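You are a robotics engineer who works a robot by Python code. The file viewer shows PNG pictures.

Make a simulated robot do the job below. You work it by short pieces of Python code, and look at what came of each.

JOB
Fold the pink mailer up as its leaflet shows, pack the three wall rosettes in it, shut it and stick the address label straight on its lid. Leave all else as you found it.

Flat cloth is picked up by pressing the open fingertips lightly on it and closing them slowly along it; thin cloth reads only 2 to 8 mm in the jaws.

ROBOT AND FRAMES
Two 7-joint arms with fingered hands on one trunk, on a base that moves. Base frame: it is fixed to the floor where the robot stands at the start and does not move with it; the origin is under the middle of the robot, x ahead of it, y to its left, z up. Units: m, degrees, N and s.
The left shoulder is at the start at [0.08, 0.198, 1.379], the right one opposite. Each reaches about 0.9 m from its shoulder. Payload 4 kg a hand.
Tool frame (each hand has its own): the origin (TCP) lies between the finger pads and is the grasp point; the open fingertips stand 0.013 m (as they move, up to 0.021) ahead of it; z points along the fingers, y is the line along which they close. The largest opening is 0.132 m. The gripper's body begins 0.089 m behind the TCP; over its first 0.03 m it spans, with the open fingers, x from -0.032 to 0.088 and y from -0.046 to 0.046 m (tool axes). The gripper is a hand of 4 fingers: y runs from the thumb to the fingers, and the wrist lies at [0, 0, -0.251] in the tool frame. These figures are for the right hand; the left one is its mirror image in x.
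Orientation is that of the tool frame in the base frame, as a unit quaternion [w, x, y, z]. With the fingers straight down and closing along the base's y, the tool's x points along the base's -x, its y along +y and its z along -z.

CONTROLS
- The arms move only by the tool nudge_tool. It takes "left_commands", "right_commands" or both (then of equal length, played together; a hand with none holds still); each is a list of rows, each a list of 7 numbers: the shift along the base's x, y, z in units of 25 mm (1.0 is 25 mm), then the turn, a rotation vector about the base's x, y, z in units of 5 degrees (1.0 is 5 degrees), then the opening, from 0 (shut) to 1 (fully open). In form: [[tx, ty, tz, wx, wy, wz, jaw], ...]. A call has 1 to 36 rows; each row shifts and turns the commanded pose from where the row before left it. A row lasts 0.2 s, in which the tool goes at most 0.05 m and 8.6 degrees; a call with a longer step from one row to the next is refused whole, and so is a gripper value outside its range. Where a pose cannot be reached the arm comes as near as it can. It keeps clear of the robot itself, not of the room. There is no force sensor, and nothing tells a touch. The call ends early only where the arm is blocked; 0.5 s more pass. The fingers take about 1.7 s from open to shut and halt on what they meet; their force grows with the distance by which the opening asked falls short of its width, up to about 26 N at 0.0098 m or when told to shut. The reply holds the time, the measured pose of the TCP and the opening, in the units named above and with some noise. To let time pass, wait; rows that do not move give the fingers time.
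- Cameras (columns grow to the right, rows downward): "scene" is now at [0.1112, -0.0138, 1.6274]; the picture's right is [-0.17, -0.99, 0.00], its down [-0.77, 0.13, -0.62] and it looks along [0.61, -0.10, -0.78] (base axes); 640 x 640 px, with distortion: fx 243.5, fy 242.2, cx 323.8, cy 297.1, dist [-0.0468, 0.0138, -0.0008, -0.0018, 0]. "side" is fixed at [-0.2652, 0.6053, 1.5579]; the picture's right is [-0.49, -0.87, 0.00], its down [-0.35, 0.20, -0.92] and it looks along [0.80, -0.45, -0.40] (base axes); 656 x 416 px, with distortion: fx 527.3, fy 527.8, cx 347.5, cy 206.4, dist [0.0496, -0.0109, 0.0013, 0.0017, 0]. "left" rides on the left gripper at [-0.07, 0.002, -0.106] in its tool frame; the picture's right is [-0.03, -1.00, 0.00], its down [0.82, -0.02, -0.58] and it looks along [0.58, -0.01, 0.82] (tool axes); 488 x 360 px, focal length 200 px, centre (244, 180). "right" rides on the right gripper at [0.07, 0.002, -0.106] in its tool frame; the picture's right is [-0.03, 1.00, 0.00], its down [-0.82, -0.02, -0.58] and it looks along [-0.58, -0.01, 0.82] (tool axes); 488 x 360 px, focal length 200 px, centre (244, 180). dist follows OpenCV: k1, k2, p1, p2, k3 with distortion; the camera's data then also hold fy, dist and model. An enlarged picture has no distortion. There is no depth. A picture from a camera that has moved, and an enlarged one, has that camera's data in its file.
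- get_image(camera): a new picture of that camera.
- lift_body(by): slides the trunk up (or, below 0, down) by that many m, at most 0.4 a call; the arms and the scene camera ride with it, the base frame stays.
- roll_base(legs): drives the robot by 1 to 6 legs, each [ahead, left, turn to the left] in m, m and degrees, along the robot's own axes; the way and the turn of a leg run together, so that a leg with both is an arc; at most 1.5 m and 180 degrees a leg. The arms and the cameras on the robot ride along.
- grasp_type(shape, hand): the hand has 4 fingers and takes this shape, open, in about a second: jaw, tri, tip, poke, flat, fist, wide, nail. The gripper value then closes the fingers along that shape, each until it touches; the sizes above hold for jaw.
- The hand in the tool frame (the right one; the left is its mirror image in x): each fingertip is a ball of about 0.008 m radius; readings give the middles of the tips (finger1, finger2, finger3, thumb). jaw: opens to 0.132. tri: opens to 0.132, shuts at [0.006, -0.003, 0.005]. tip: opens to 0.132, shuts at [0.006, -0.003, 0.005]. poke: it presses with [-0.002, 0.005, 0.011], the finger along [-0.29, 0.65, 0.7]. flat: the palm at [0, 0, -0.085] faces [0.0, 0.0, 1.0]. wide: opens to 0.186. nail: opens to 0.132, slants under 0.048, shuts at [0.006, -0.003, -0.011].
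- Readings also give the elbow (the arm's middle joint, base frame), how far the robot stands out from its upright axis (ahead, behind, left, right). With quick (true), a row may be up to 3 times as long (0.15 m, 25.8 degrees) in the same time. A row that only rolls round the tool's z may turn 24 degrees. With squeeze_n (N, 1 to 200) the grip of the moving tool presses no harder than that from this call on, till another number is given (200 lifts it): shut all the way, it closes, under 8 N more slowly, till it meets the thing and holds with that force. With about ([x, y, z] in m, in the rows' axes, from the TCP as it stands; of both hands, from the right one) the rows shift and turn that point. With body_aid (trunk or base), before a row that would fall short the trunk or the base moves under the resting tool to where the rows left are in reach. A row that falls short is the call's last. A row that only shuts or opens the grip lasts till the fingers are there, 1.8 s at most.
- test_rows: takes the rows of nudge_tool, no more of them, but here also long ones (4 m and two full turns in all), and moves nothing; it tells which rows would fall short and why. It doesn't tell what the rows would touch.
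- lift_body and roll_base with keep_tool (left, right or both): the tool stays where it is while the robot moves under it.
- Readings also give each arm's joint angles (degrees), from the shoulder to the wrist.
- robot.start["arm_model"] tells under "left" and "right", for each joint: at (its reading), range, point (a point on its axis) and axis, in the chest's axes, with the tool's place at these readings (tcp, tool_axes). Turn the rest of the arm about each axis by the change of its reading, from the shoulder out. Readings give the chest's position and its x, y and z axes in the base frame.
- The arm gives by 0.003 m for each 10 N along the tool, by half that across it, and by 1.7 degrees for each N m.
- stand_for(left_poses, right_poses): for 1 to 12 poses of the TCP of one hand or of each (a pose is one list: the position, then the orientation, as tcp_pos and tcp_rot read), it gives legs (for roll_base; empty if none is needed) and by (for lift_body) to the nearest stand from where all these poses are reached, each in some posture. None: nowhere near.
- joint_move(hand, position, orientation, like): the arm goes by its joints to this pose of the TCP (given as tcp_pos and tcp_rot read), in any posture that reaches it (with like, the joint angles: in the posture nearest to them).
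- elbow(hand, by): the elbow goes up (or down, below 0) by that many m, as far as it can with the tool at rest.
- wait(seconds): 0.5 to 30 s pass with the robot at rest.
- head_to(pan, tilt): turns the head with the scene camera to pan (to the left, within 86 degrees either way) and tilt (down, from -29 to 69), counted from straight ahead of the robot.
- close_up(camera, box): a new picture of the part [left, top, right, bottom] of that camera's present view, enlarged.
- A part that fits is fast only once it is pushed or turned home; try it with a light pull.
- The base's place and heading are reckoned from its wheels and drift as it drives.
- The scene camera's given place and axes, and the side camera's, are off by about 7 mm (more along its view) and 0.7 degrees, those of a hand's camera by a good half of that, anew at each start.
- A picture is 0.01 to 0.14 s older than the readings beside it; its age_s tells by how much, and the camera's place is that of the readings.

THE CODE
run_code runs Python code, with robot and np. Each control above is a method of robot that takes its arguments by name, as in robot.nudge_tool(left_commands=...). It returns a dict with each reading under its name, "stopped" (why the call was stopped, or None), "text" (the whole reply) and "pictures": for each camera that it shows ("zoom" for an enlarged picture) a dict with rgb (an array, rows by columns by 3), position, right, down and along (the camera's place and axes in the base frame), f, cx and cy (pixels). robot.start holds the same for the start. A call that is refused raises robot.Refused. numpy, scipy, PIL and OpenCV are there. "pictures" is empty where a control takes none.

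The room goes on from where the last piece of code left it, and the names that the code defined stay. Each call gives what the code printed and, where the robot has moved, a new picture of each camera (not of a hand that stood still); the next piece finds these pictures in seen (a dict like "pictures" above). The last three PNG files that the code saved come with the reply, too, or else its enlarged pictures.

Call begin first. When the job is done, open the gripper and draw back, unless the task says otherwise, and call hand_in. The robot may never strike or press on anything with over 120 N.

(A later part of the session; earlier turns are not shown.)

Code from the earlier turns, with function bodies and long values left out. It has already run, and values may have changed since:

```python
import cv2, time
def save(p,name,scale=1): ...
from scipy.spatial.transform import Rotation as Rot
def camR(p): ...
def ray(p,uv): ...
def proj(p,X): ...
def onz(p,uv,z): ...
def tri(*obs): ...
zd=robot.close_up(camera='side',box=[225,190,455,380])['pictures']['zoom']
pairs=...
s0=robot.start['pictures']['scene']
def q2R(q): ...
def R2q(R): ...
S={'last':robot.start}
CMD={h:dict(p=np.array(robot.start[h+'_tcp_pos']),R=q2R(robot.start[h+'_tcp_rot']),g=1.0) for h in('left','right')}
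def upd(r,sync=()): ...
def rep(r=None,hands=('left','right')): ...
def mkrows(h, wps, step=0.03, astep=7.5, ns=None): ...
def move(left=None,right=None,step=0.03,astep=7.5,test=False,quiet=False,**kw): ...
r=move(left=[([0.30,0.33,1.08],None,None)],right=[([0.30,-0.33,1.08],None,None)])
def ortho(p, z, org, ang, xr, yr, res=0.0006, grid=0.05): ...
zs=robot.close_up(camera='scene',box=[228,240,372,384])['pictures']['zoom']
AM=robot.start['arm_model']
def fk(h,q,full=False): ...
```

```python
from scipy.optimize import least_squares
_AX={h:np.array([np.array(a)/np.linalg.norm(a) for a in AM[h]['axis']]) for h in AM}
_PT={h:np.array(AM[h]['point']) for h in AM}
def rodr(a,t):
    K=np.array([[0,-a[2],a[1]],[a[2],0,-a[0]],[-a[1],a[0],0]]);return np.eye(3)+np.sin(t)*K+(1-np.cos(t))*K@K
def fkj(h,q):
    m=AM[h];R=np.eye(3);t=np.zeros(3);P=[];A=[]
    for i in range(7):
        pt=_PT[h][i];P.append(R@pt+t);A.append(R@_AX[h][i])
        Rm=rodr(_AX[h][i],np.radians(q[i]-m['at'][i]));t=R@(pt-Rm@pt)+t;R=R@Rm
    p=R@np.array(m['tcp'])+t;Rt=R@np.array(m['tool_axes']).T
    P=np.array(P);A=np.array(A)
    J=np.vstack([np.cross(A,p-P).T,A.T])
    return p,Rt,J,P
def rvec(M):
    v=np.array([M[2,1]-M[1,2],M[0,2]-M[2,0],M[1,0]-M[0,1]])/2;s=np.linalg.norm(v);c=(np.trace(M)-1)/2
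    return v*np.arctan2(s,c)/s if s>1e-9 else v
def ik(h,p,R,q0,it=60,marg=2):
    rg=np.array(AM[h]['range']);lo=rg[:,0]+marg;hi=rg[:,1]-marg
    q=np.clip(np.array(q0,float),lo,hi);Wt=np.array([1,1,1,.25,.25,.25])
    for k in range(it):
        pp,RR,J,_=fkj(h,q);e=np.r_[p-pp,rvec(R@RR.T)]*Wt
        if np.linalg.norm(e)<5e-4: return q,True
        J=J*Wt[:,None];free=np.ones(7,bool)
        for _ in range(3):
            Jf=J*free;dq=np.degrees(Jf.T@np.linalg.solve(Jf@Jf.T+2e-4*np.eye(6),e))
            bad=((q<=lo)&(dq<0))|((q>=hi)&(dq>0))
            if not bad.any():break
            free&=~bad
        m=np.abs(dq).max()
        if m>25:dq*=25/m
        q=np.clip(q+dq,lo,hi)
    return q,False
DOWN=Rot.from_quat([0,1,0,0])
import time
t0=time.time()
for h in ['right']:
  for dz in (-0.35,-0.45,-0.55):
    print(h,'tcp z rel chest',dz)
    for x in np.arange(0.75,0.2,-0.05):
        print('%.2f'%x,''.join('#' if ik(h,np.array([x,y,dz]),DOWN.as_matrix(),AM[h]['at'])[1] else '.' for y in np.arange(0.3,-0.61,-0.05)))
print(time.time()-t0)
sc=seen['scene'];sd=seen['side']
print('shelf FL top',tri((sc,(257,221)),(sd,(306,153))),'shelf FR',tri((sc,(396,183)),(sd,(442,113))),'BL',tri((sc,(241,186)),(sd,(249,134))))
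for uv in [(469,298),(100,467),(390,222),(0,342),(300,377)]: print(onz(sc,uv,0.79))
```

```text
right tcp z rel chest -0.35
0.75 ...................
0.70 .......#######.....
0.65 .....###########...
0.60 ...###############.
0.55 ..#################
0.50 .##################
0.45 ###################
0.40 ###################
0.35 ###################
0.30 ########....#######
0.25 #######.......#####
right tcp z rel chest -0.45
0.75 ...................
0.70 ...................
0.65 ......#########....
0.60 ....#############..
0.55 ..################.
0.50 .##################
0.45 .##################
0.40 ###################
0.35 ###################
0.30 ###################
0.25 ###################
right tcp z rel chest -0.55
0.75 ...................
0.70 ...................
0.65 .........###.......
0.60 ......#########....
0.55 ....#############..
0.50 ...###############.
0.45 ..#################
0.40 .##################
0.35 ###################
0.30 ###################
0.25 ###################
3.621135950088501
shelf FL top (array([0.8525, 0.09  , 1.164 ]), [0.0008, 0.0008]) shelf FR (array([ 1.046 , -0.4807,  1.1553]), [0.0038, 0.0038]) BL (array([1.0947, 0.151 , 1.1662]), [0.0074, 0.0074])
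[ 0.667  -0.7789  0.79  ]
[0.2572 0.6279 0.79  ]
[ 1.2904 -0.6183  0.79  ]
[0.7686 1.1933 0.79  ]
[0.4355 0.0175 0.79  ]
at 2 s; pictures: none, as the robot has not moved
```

```python
_move_old=move
def move(left=None,right=None,step=0.03,astep=7.5,test=False,quiet=False,**kw):
    W={h:w for h,w in(('left',left),('right',right)) if w is not None}
    ns=None
    if len(W)==2:
        n=max(len(left),len(right))
        for h in W: W[h]=list(W[h])+[(None,None,None)]*(n-len(W[h]))
        ns=np.max([mkrows(h,W[h],step,astep)[1] for h in W],axis=0)
    M={h:mkrows(h,W[h],step,astep,ns) for h in W}
    N=len(next(iter(M.values()))[0])
    if test:
        if N>36:
            ns2=[1]*len(next(iter(W.values())));M={h:mkrows(h,W[h],ns=ns2) for h in W}
        r=robot.test_rows(**{h+'_commands':M[h][0] for h in M});print(r['text']);return r
    S['ok']=True
    for i in range(0,N,36):
        r=robot.nudge_tool(**{h+'_commands':M[h][0][i:i+36] for h in M},**kw)
        S['last']=r
        odd=[l for l in r['text'].split('\n') if 'out of reach' in l or 'short' in l or 'block' in l]
        if r['stopped'] or odd:
            print('!!STOPPED',r['stopped'],odd);S['ok']=False
            for h in M: print(h,'wanted',M[h][2][min(i+35,N-1)][0],'got',r[h+'_tcp_pos'])
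            upd(r,list(M))
            for h in M: CMD[h]['g']=M[h][2][min(i+35,N-1)][2]
            break
        for h in M:
            p,R,g=M[h][2][min(i+35,N-1)];CMD[h].update(p=p,R=R,g=g)
    if not quiet: rep(r,list(M))
    return r
r=robot.roll_base(legs=[[0,0,16.1],[0.0,-0.231,0],[0.085,0,0]])
upd(r,['left','right']);print(r['text'])
r=robot.head_to(pan=0,tilt=55);upd(r)
```

```text
t: 5.8
left_tcp_pos: [0.4452, 0.0502, 1.0038]
left_tcp_rot: [-0.002, -0.137, 0.991, 0.0]
left_grip_width: 0.1321
left_shape: jaw
left_fingertips: [[-0.0185, 0.0739, 0.0052], [0.0184, 0.074, 0.0046], [0.0185, -0.0743, 0.006], [-0.0183, -0.0732, 0.0049]]
left_joint angles: [-8.2, -50.5, 80.4, 85.1, 114.9, 153.8, -146.8]
left_elbow: [0.1533, 0.0134, 1.1604]
right_tcp_pos: [0.5263, -0.3152, 1.0422]
right_tcp_rot: [0.0, -0.137, 0.991, 0.0]
right_grip_width: 0.1319
right_shape: jaw
right_fingertips: [[0.0181, 0.0745, 0.0043], [-0.0179, 0.0742, 0.0066], [-0.0178, -0.0744, 0.0052], [0.0186, -0.0739, 0.0053]]
right_joint angles: [3.8, -60.5, 88.7, 90.1, 105.9, 163.8, 12.0]
right_elbow: [0.2405, -0.3738, 1.1837]
trunk travel left (down, up): [-0.804, 0.036]
robot x, y, heading: [0.1412, -0.1968, 15.3]
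stands out: [0.453, 0.275, 0.275, 0.298]
chest position: [0.1502, -0.1975, 1.3953]
chest axes: [[0.9624, 0.2716, -0.0041], [-0.2716, 0.9624, 0.0006], [0.0041, 0.0006, 1.0]]
head pan, tilt: [-9.6, 51.4]
at 7 s; pictures: scene, right, left, side
```

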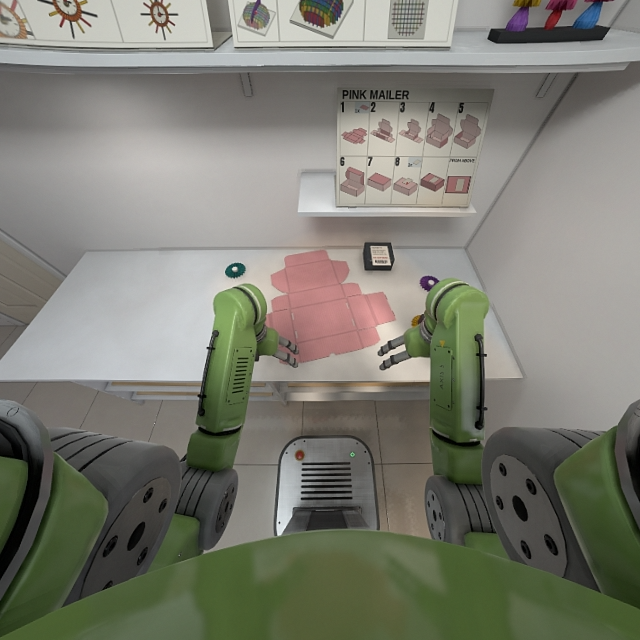

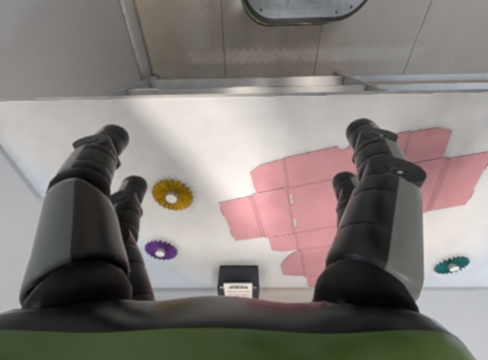

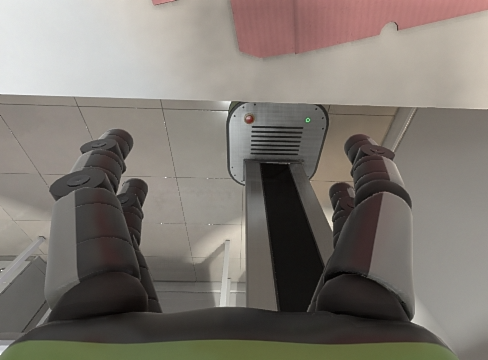

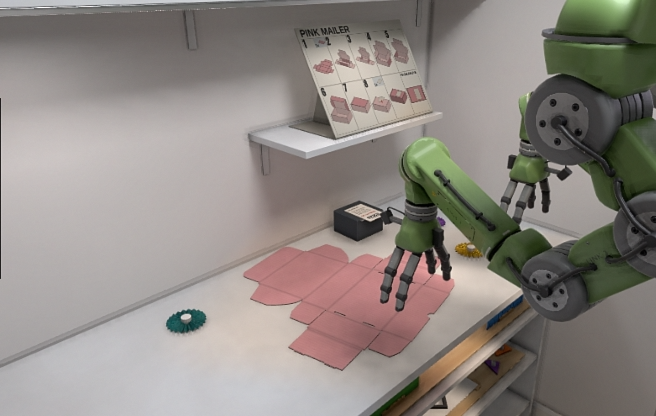

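```python
def snap(cam,X,half,name=None,scale=1):
    # enlarged picture around 3D point X with half-size in m
    p=robot.get_image(camera=cam)['pictures'][cam]
    uv=proj(p,X)[0];d=np.dot(np.array(X)-p['position'],p['along']);hw=half*p['f']/d
    H,W=p['rgb'].shape[:2];hh=hw*H/W
    l=min(max(0,uv[0]-hw),W-2*hw);t=min(max(0,uv[1]-hh),H-2*hh)
    box=[max(0,l),max(0,t),min(W,l+2*hw),min(H,t+2*hh)]
    z=robot.close_up(camera=cam,box=[int(round(b)) for b in box])['pictures']['zoom']
    if name: save(z,name,scale)
    return z
def tile(ims,name,cols=2,scale=1):
    ims=[i['rgb'] if isinstance(i,dict) else i for i in ims]
    H=max(i.shape[0] for i in ims);W=max(i.shape[1] for i in ims);rows=(len(ims)+cols-1)//cols
    out=np.zeros((H*rows,W*cols,3),np.uint8)
    for k,i in enumerate(ims): out[k//cols*H:k//cols*H+i.shape[0],k%cols*W:k%cols*W+i.shape[1]]=i
    save(out,name,scale)
ims=[];ims2=[]
for shape,gs in [('nail',[0.35,0.15,0]),('poke',[None]),('flat',[None]),('jaw',[0])]:
    r=robot.grasp_type(shape=shape,hand='left');upd(r)
    for g in gs:
        if g is not None:
            r=move(left=[(None,None,g)],quiet=True)
        print(shape,g,r['left_grip_width'],r['left_fingertips'])
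        ims.append(snap('side',CMD['left']['p']+[0,0,0.05],0.14))
        ims2.append(snap('scene',CMD['left']['p']+[0,0,0.04],0.1))
tile(ims,'a.png',2);tile(ims2,'b.png',3,0.7)
```

```text
nail 0.35 0.0454 [[-0.0187, 0.0284, -0.0114], [0.0179, 0.0282, -0.0111], [0.0172, -0.0279, -0.0112], [-0.0175, -0.0302, -0.0078]]
nail 0.15 0.0177 [[-0.0181, 0.0166, -0.0109], [0.0181, 0.0167, -0.0103], [0.0177, -0.0164, -0.0108], [-0.0182, -0.0179, -0.0113]]
nail 0 0.0 [[-0.0188, 0.005, -0.0106], [0.0182, 0.0059, -0.0102], [0.0175, -0.0059, -0.0112], [-0.0183, -0.0067, -0.0117]]
poke None 0.0 [[-0.0177, 0.0095, -0.0313], [0.0178, 0.0094, -0.0306], [0.0179, -0.0103, -0.0311], [-0.0006, 0.0013, 0.0044]]
flat None 0.0 [[-0.0183, 0.019, 0.0147], [0.0183, 0.01, 0.0135], [0.019, -0.0114, 0.0145], [-0.0073, 0.0238, 0.0005]]
jaw 0 0.0 [[-0.0187, 0.0049, 0.0053], [0.0182, 0.0052, 0.0052], [0.0182, -0.0055, 0.0042], [-0.0181, -0.0061, 0.0057]]
at 22 s; pictures: scene, left, side, a.png, b.png
```

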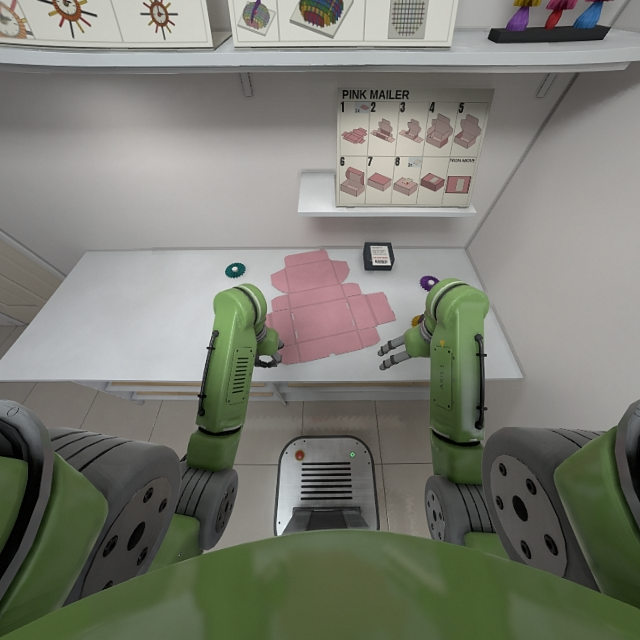

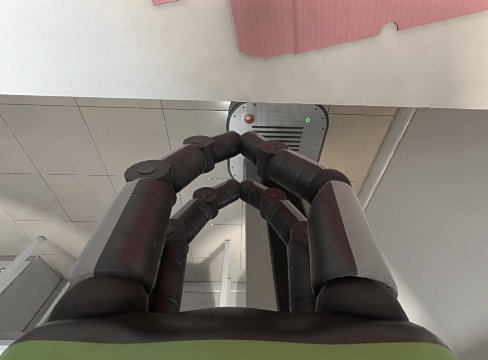

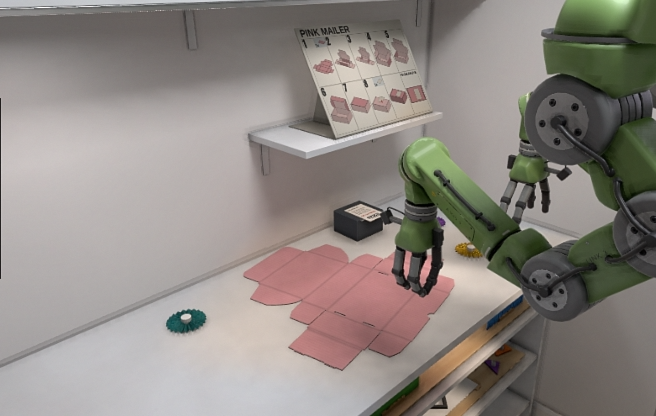

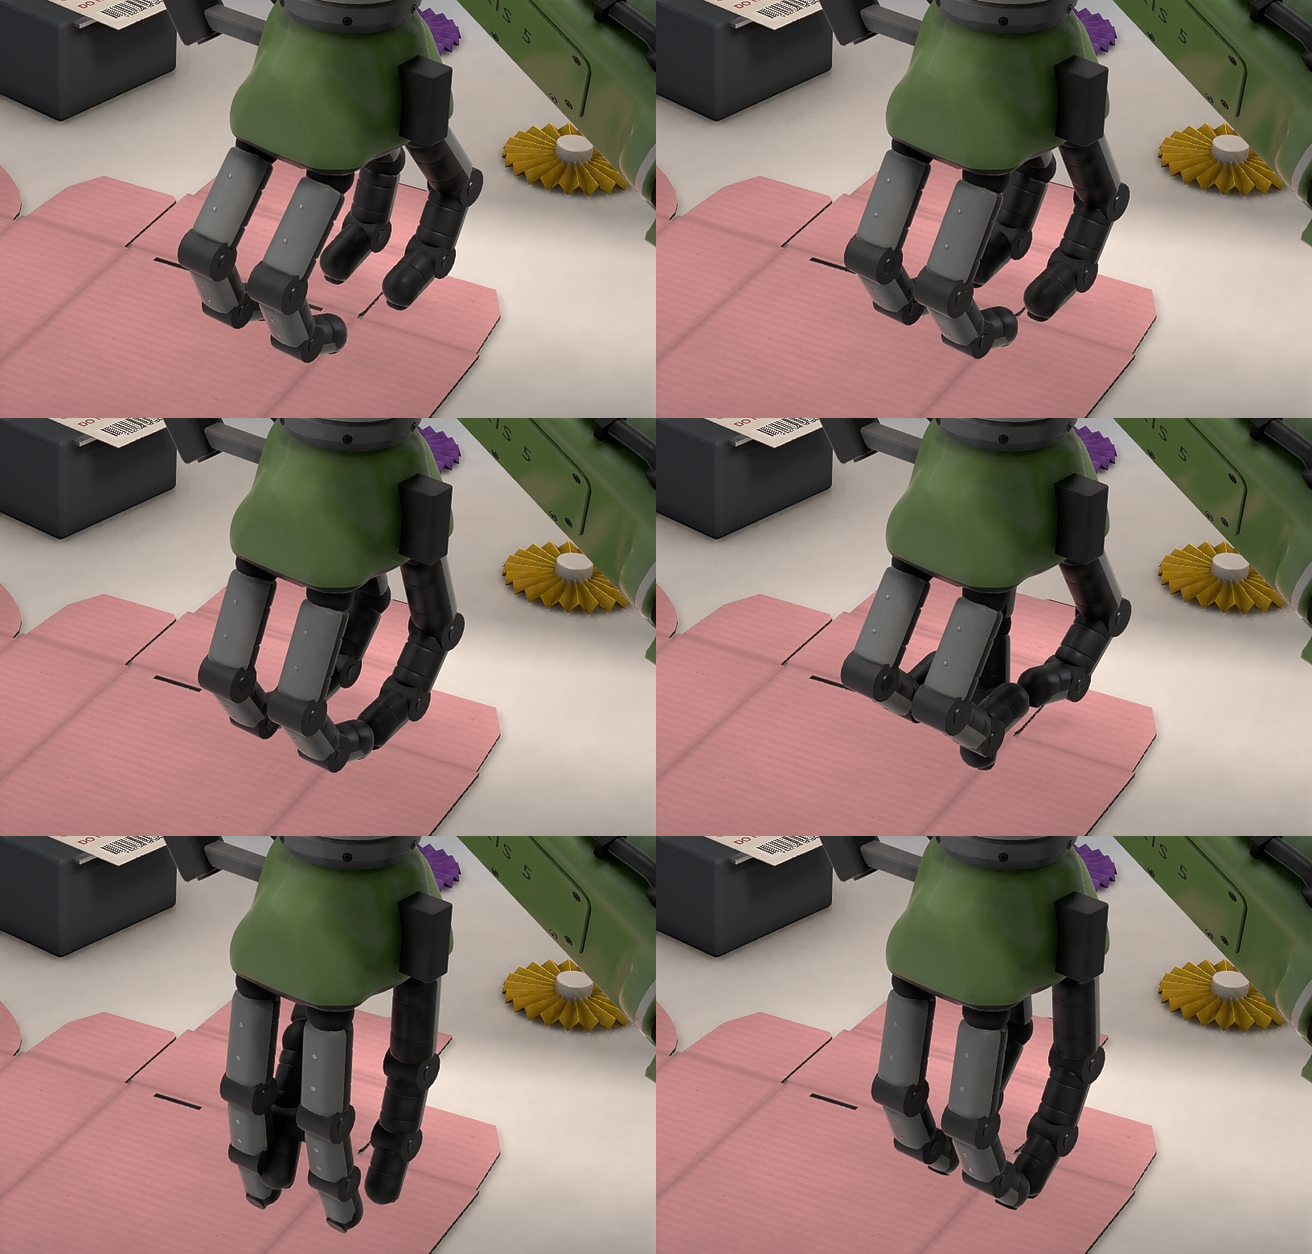

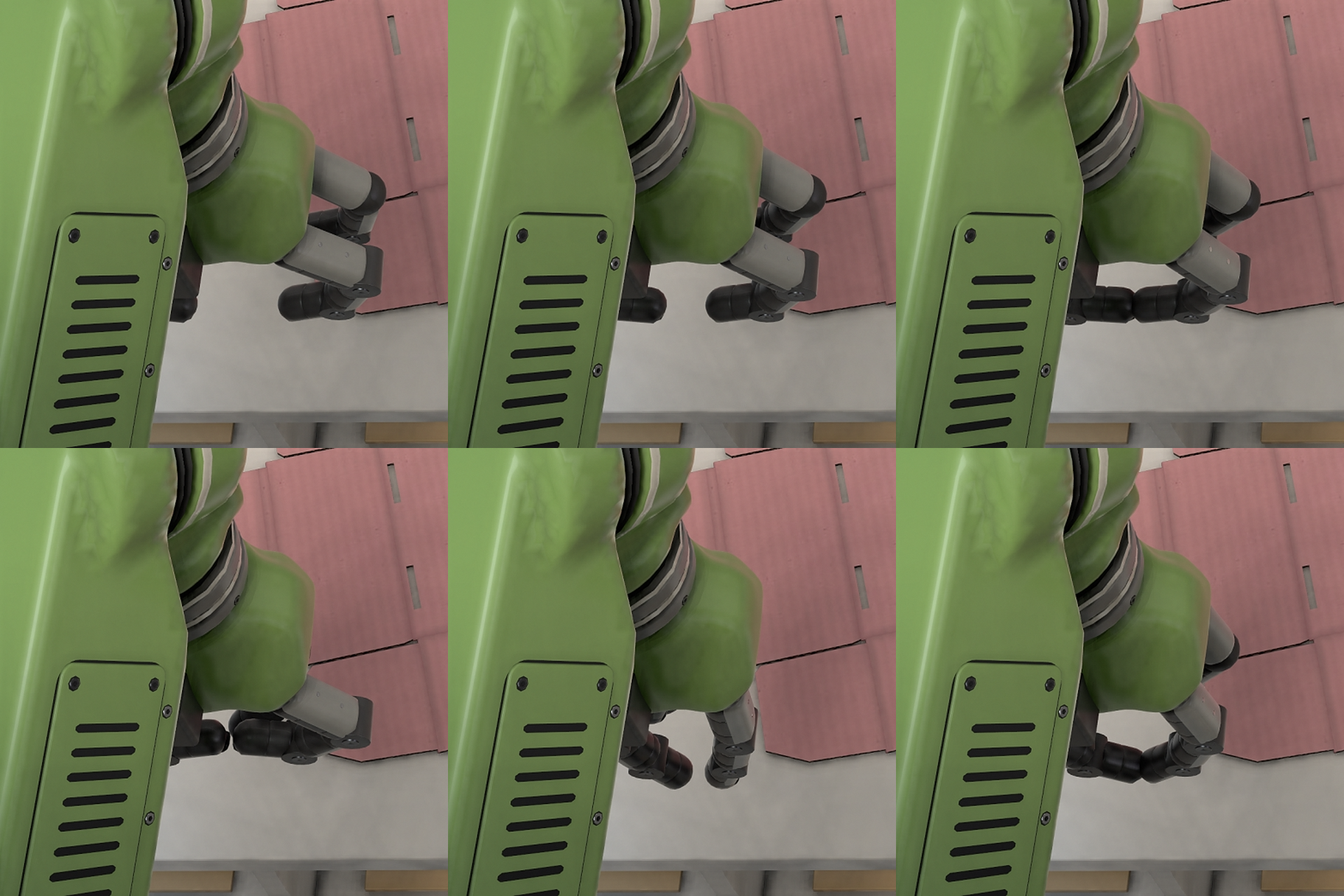

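```python
def toolplane(p,h,x0,yr=(-0.09,0.09),zr=(-0.09,0.03),res=0.0002):
    r=S['last'];P0=np.array(r[h+'_tcp_pos']);R=q2R(r[h+'_tcp_rot'])
    ys=np.arange(yr[0],yr[1],res);zs_=np.arange(zr[0],zr[1],res);YY,ZZ=np.meshgrid(ys,zs_)
    P=R.apply(np.stack([np.full(YY.size,x0),YY.ravel(),ZZ.ravel()],1))+P0
    uv=proj(p,P).reshape(*YY.shape,2).astype(np.float32)
    im=cv2.remap(p['rgb'],uv[...,0],uv[...,1],cv2.INTER_CUBIC)
    im=np.clip((im/255.)**0.6*255,0,255).astype(np.uint8)
    for gy in np.arange(np.ceil(yr[0]/0.01),yr[1]/0.01)*0.01:
        for gz in np.arange(np.ceil(zr[0]/0.01),zr[1]/0.01)*0.01:
            cv2.drawMarker(im,(int(round((gy-yr[0])/res)),int(round((gz-zr[0])/res))),(255,0,0) if (abs(gy)<1e-6 or abs(gz)<1e-6) else (0,0,255),cv2.MARKER_CROSS,6,1)
    return im
ims=[]
for shape,g in [('nail',0.35),('nail',0.0),('jaw',0.0),('jaw',0.3),('jaw',1),('poke',None)]:
    if S['last']['left_shape']!=shape: r=robot.grasp_type(shape=shape,hand='left');upd(r)
    if g is not None: r=move(left=[(None,None,g)],quiet=True)
    z=robot.close_up(camera='left',box=[84,90,404,326])['pictures']['zoom']
    ims.append(toolplane(z,'left',-0.018,res=0.00025))
    print(shape,g,r['left_grip_width'],r['left_fingertips'])
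tile(ims,'a.png',2)
```

```text
nail 0.35 0.0441 [[-0.0185, 0.0311, -0.0109], [0.0183, 0.03, -0.0116], [0.0177, -0.0296, -0.0113], [-0.0176, -0.031, -0.0114]]
nail 0.0 0.0 [[-0.017, 0.0062, -0.0105], [0.0178, 0.0067, -0.0094], [0.0185, -0.0048, -0.0098], [-0.0181, -0.0067, -0.011]]
jaw 0.0 0.0 [[-0.0182, 0.0042, 0.0052], [0.018, 0.0052, 0.0044], [0.0175, -0.0059, 0.0058], [-0.0176, -0.0066, 0.0051]]
jaw 0.3 0.0398 [[-0.0184, 0.0269, 0.0051], [0.0182, 0.0265, 0.0047], [0.0182, -0.0266, 0.0051], [-0.0186, -0.0279, 0.0053]]
jaw 1 0.1312 [[-0.0175, 0.0744, 0.005], [0.0181, 0.0738, 0.0055], [0.018, -0.0742, 0.0053], [-0.0179, -0.074, 0.0054]]
poke None 0.0 [[-0.0174, 0.0092, -0.0311], [0.0179, 0.009, -0.0314], [0.0178, -0.0087, -0.0292], [-0.0005, 0.0048, 0.005]]
at 38 s; pictures: scene, side, a.png
```

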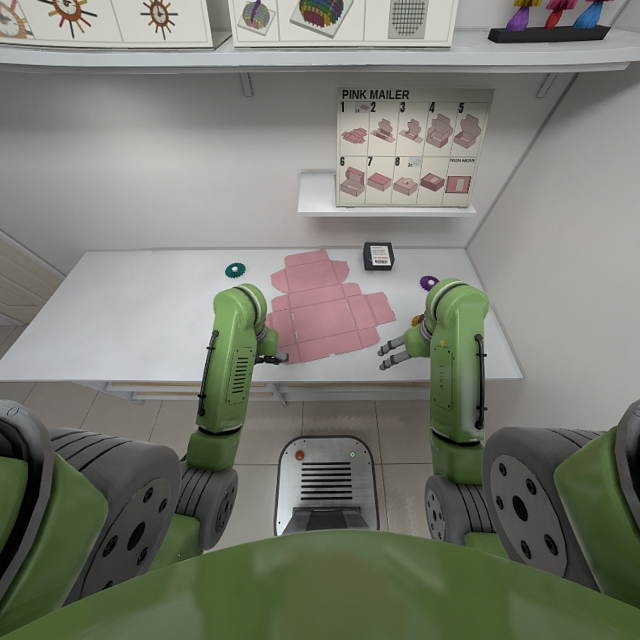

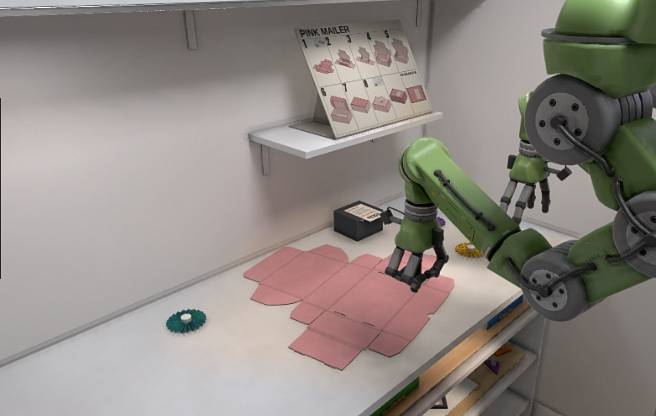

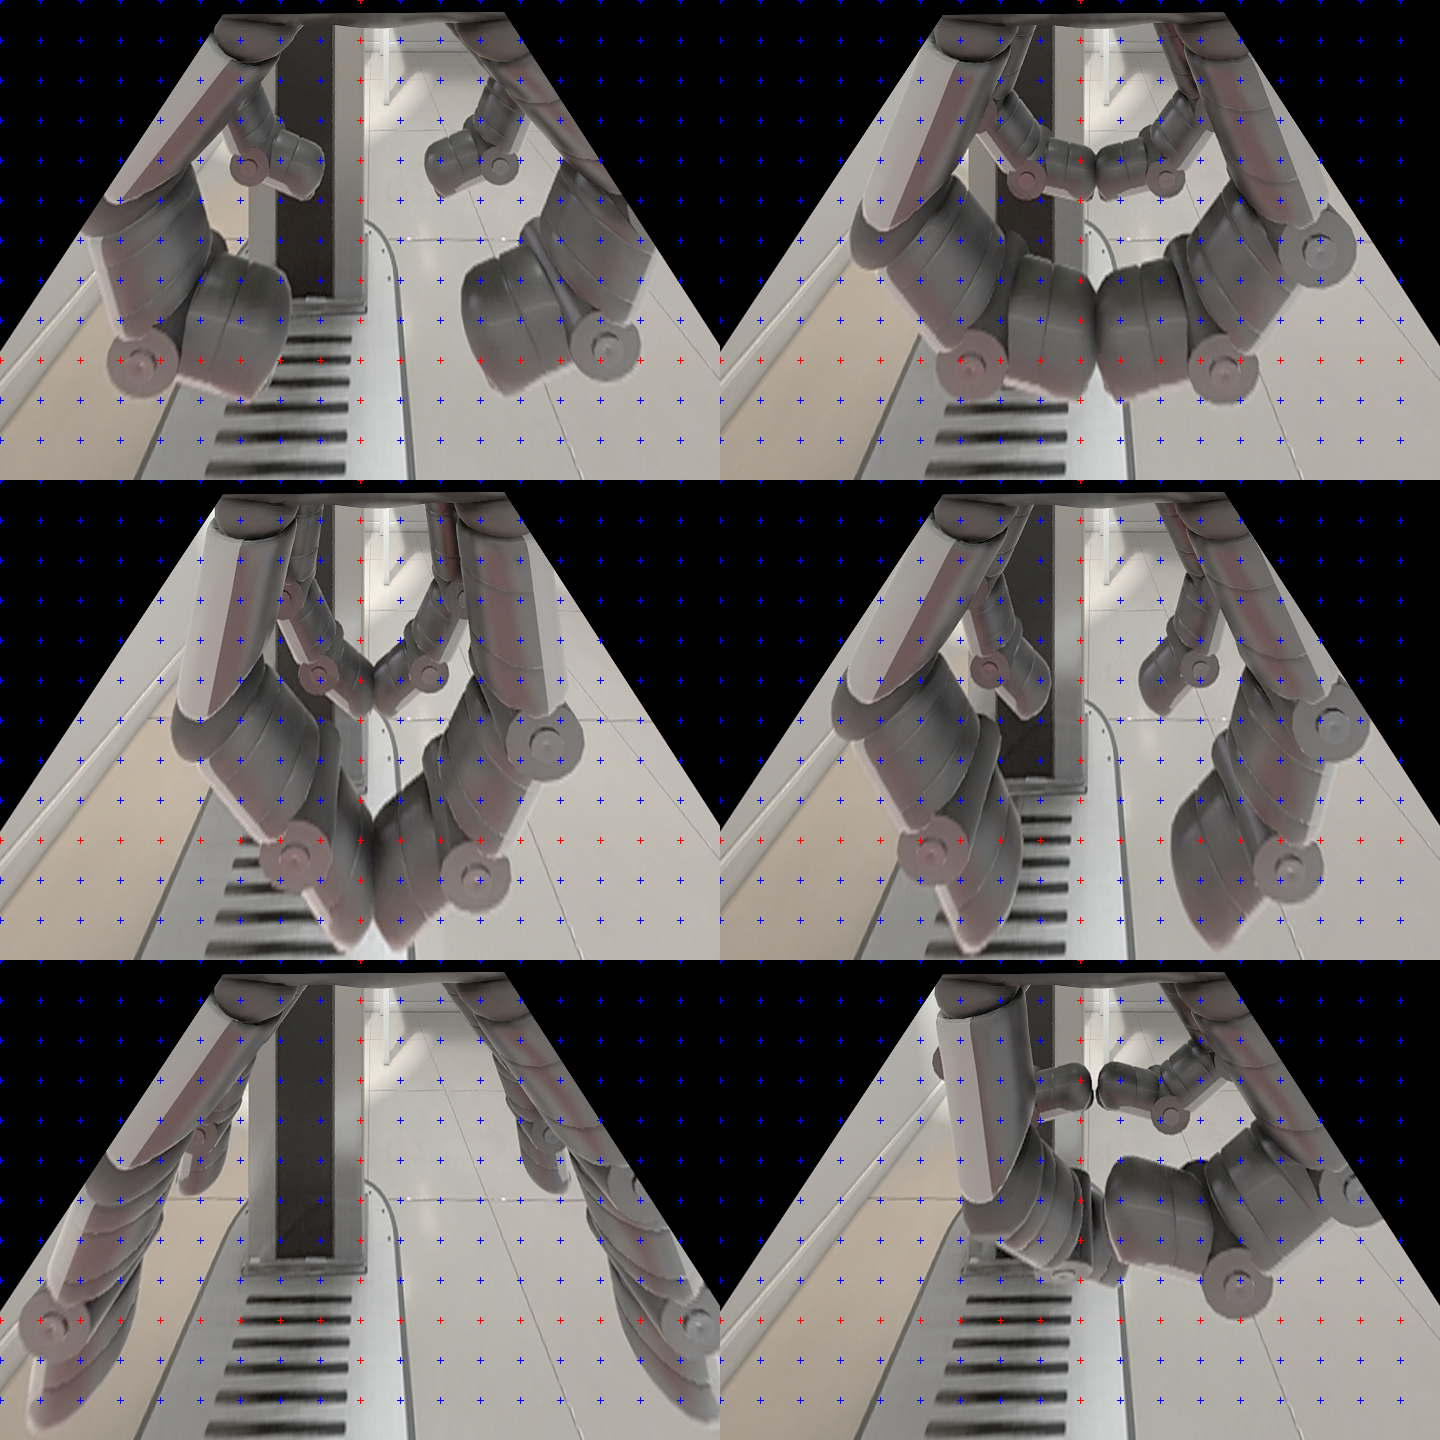

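```python
sc=seen['scene']
a=onz(sc,(2,380.5),0.79);b=onz(sc,(522,378),0.79);print(a,b,np.degrees(np.arctan2(*(b-a)[[0,1]]*[1,-1])))
HD=16.1;ZT=0.79
EY=np.array([np.cos(np.radians(HD)),np.sin(np.radians(HD)),0]);EX=np.array([EY[1],-EY[0],0]);EZ=np.array([0,0,1.])
ORG=np.array([0.1412,-0.1968,ZT]);ORG=ORG+EY*np.dot((a+b)/2-ORG,EY);print(ORG,np.dot(ORG-[0.1412,-0.1968,0],EY))
RW=Rot.from_matrix(np.array([EX,EY,EZ]).T)
def W(x,y,z): return ORG+RW.apply([x/1000,y/1000,z/1000])
def toW(p): return np.round(RW.inv().apply(np.array(p)-ORG)*1000,1)
def ori(zdir,ydir,F=None):
    z=np.array(zdir,float);z/=np.linalg.norm(z);y=np.array(ydir,float);y-=z*(y@z);y/=np.linalg.norm(y)
    return (F or RW)*Rot.from_matrix(np.array([np.cross(y,z),y,z]).T)
def rep(r=None,hands=('left','right')):
    r=r or S['last']
    for h in hands:
        p=np.array(r[h+'_tcp_pos']);R=q2R(r[h+'_tcp_rot'])
        print(h,'W',toW(p),'err',np.round(RW.inv().apply(p-CMD[h]['p'])*1000,1),'deg',np.round(RW.inv().apply(np.degrees((R*CMD[h]['R'].inv()).as_rotvec())),1),'w',r[h+'_grip_width'],'J',np.round(r[h+'_joint angles']).astype(int))
    print(' t',r['t'],'chest z',r['chest position'][2])
def shape(h,s):
    r=robot.grasp_type(shape=s,hand=h);upd(r);CMD[h]['g']=1.0;return r
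shape('left','jaw')
rep()
r=move(left=[(W(-250,130,240),ori([0,0,-1],[-1,0,0]),1)],right=[(W(260,130,250),ori([0,0,-1],[-1,0,0]),1)])
r=robot.lift_body(by=-0.1);upd(r,['left','right']);rep()
```

```text
[0.1616 0.9807 0.79  ] [ 0.6699 -0.7802  0.79  ] 16.101234187086952
[ 0.4738 -0.1008  0.79  ] 0.3461527240720143
left W [-152.7   12.   216.2] err [ 0.4 -2.4  2.4] deg [ 0.1 -0.   0. ] w 0.1304 J [  -8  -50   80   85  115  154 -147]
right W [219.9 -12.8 252.9] err [-0.7 -3.8  0.7] deg [0.4 0.1 0. ] w 0.1319 J [  4 -60  89  90 106 164  12]
 t 38.5 chest z 1.3951
left W [-250.8  126.6  241. ] err [-0.8 -3.4  1. ] deg [-0.  -0.2  0.2] w 0.1312 J [   9  -23   84   53  117  152 -162]
right W [260.3 128.1 249. ] err [ 0.3 -1.9 -1. ] deg [0.4 0.2 0.2] w 0.1319 J [  8 -20  79  58 109 160  10]
 t 40.9 chest z 1.3952
left W [-251.4  126.8  141.9] err [0. 0. 0.] deg [0. 0. 0.] w 0.1312 J [   9  -22   82   55  117  152 -162]
right W [258.8 125.9 148.4] err [0. 0. 0.] deg [0. 0. 0.] w 0.1319 J [  8 -20  78  59 109 161  10]
 t 42.6 chest z 1.2978
at 43 s; pictures: scene, right, left, side
```

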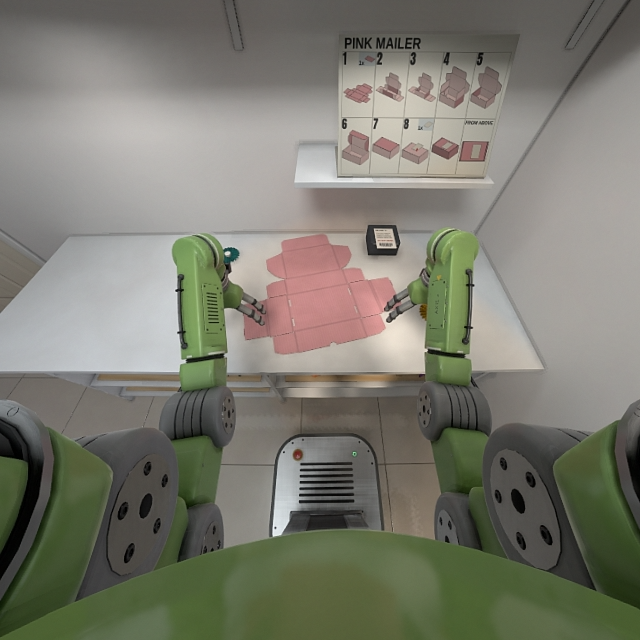

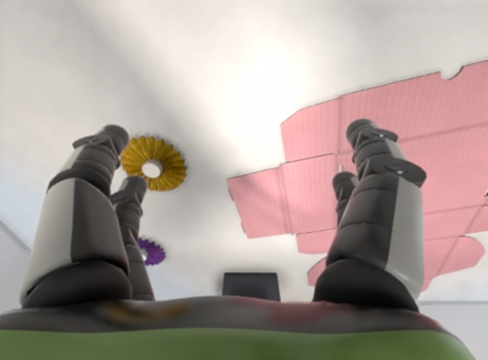

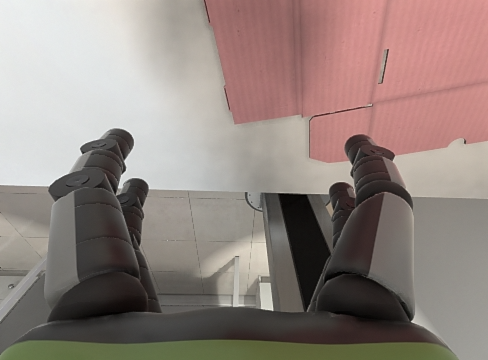

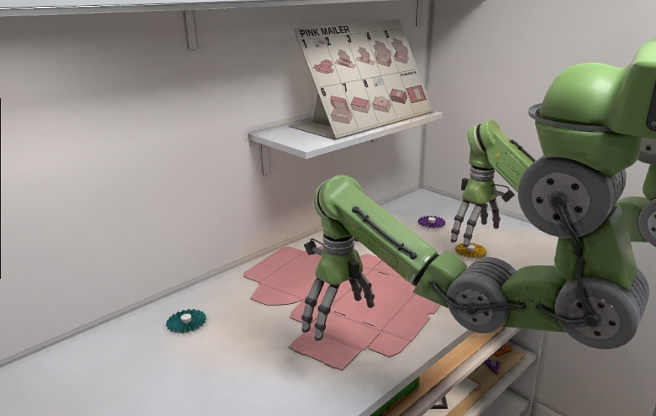

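```python
CAL=[]
def grab(cam,box=None):
    if box is None: p=robot.get_image(camera=cam)['pictures'][cam]
    else: p=robot.close_up(camera=cam,box=box)['pictures']['zoom']
    p=dict(p);p['cam']=cam;return p
def yawdown(a): return ori([0,0,-1],[-np.cos(np.radians(a)),-np.sin(np.radians(a)),0])
def hold(n=2):
    return robot.wait(seconds=0.5)
views=[((-330,200,190,90),(330,200,190,-90)),]
# yaw a: rotation of the start orientation about +z
r=move(left=[(W(-300,200,190),yawdown(90),1)],right=[(W(300,200,190),yawdown(90),1)],test=True)
r=move(left=[(W(-300,200,190),yawdown(90),1)],right=[(W(330,200,190),yawdown(90),1)])
robot.wait(seconds=1)
for c in('left','right'): CAL.append(grab(c))
CAL.append(grab('scene',[232,222,408,362]));CAL.append(grab('side',[225,190,470,380]))
tile(CAL,'a.png')
```

```text
every row is in reach
left fingertips at the last pose, as now bent (base frame): [[0.506, 0.24, 0.976], [0.516, 0.205, 0.975], [0.659, 0.246, 0.975], [0.649, 0.28, 0.975]]
right fingertips at the last pose, as now bent (base frame): [[0.683, -0.371, 0.976], [0.673, -0.336, 0.976], [0.815, -0.296, 0.977], [0.825, -0.33, 0.977]]
left W [-299.8  201.1  190.5] err [0.2 1.1 0.5] deg [-0.1  0.1 -0.3] w 0.1312 J [ 13   5  64  48 109 160 -84]
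right W [330.4 199.9 189.6] err [ 0.4 -0.1 -0.4] deg [ 0.1 -0.2  0.1] w 0.1319 J [ 15   3  80  27 125 141 -70]
 t 45.4 chest z 1.3183
at 46 s; pictures: scene, right, left, side, a.png
```

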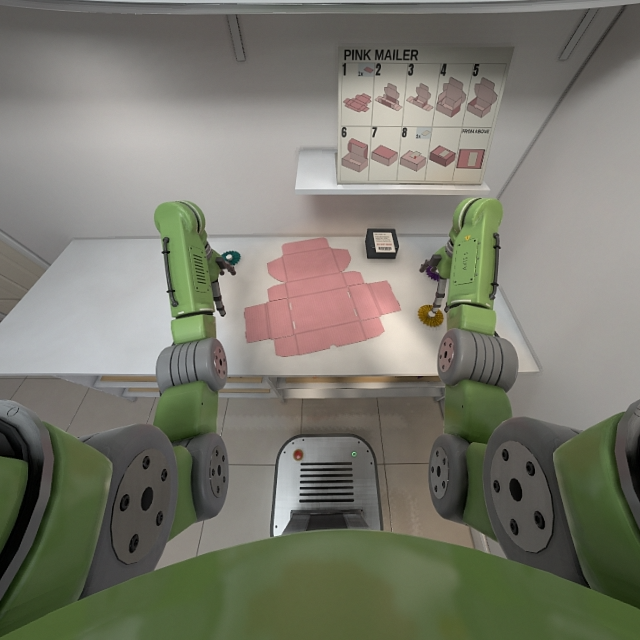

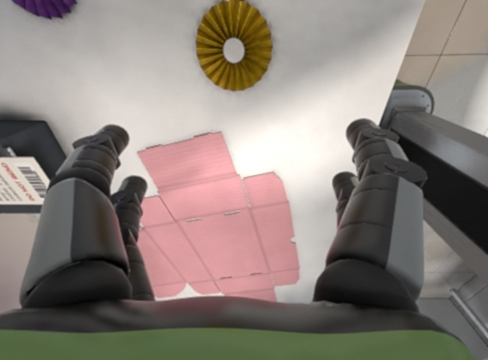

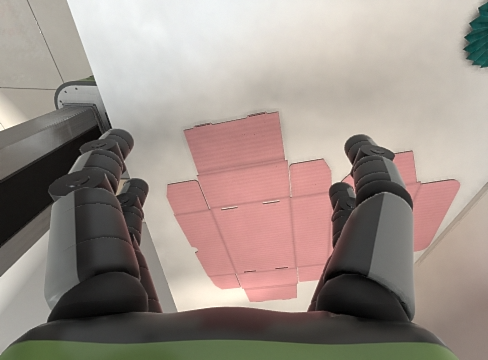

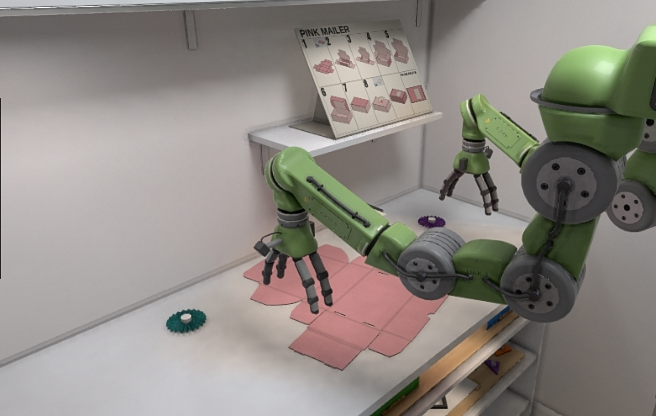

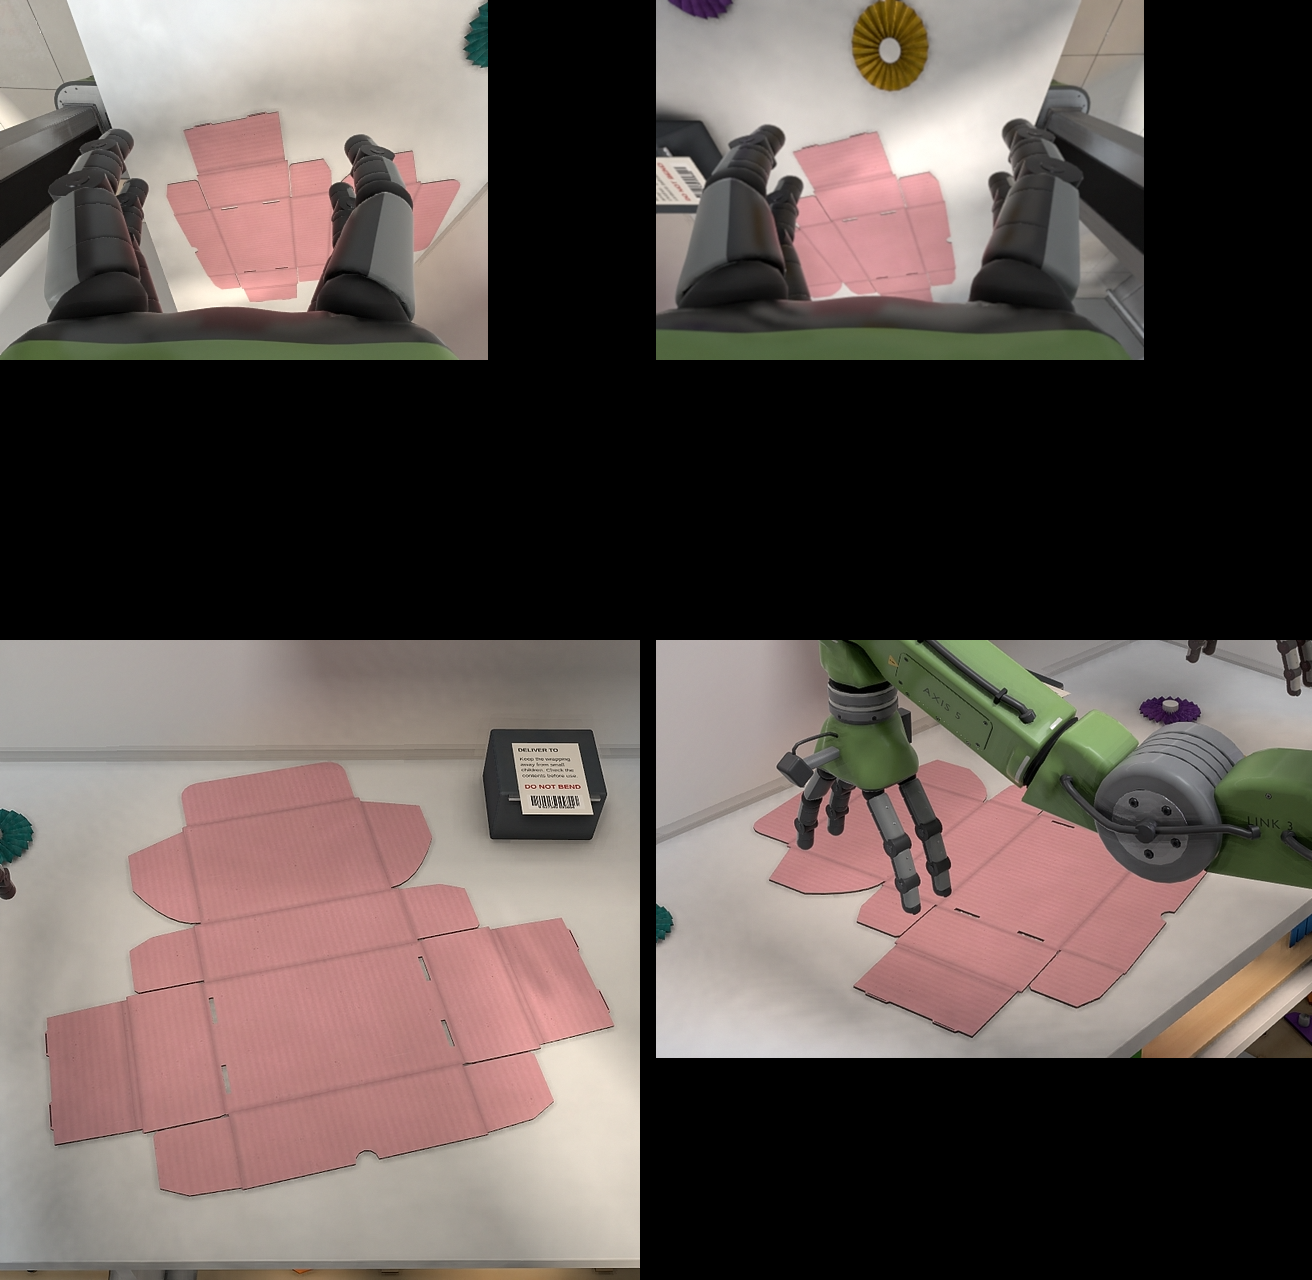

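```python
def capture(cams=('left','right')):
    r=robot.wait(seconds=0.6);S['last']=r
    for c in cams:
        p=grab(c);CAL.append(p)
for (l,rr) in [((-200,190,110,90),(220,240,110,90)),((-160,130,120,170),(160,150,120,10)),((-150,260,130,150),(150,290,130,30)),((-170,260,130,20),(150,290,130,160)),((-280,140,170,100),(300,170,170,80))]:
    move(left=[(W(*l[:3]),yawdown(l[3]),1)],right=[(W(*rr[:3]),yawdown(rr[3]),1)],quiet=True)
    if not S['ok']:break
    capture()
rep()
tile(CAL[4:],'a.png',4,0.7)
CAL.append(grab('scene',[240,228,406,362]))
z=CAL[-1]
save(ortho(z,0.793,toW([0,0,0])*0+np.array([0.7105,-0.0336,0]),29,(-0.31,0.31),(-0.18,0.40),res=0.0005),'b.png')
```

```text
left W [-280.4  138.3  169.8] err [-0.4 -1.7 -0.2] deg [-0.2  0.1 -0.2] w 0.1312 J [ 12 -14  74  58 106 164 -76]
right W [299.4 168.8 170.9] err [-0.6 -1.2  0.9] deg [ 0.3 -0.1 -0.1] w 0.1319 J [ 13  -8  77  44 120 148 -63]
 t 63.7 chest z 1.3179
at 64 s; pictures: scene, right, left, side, a.png, b.png
```

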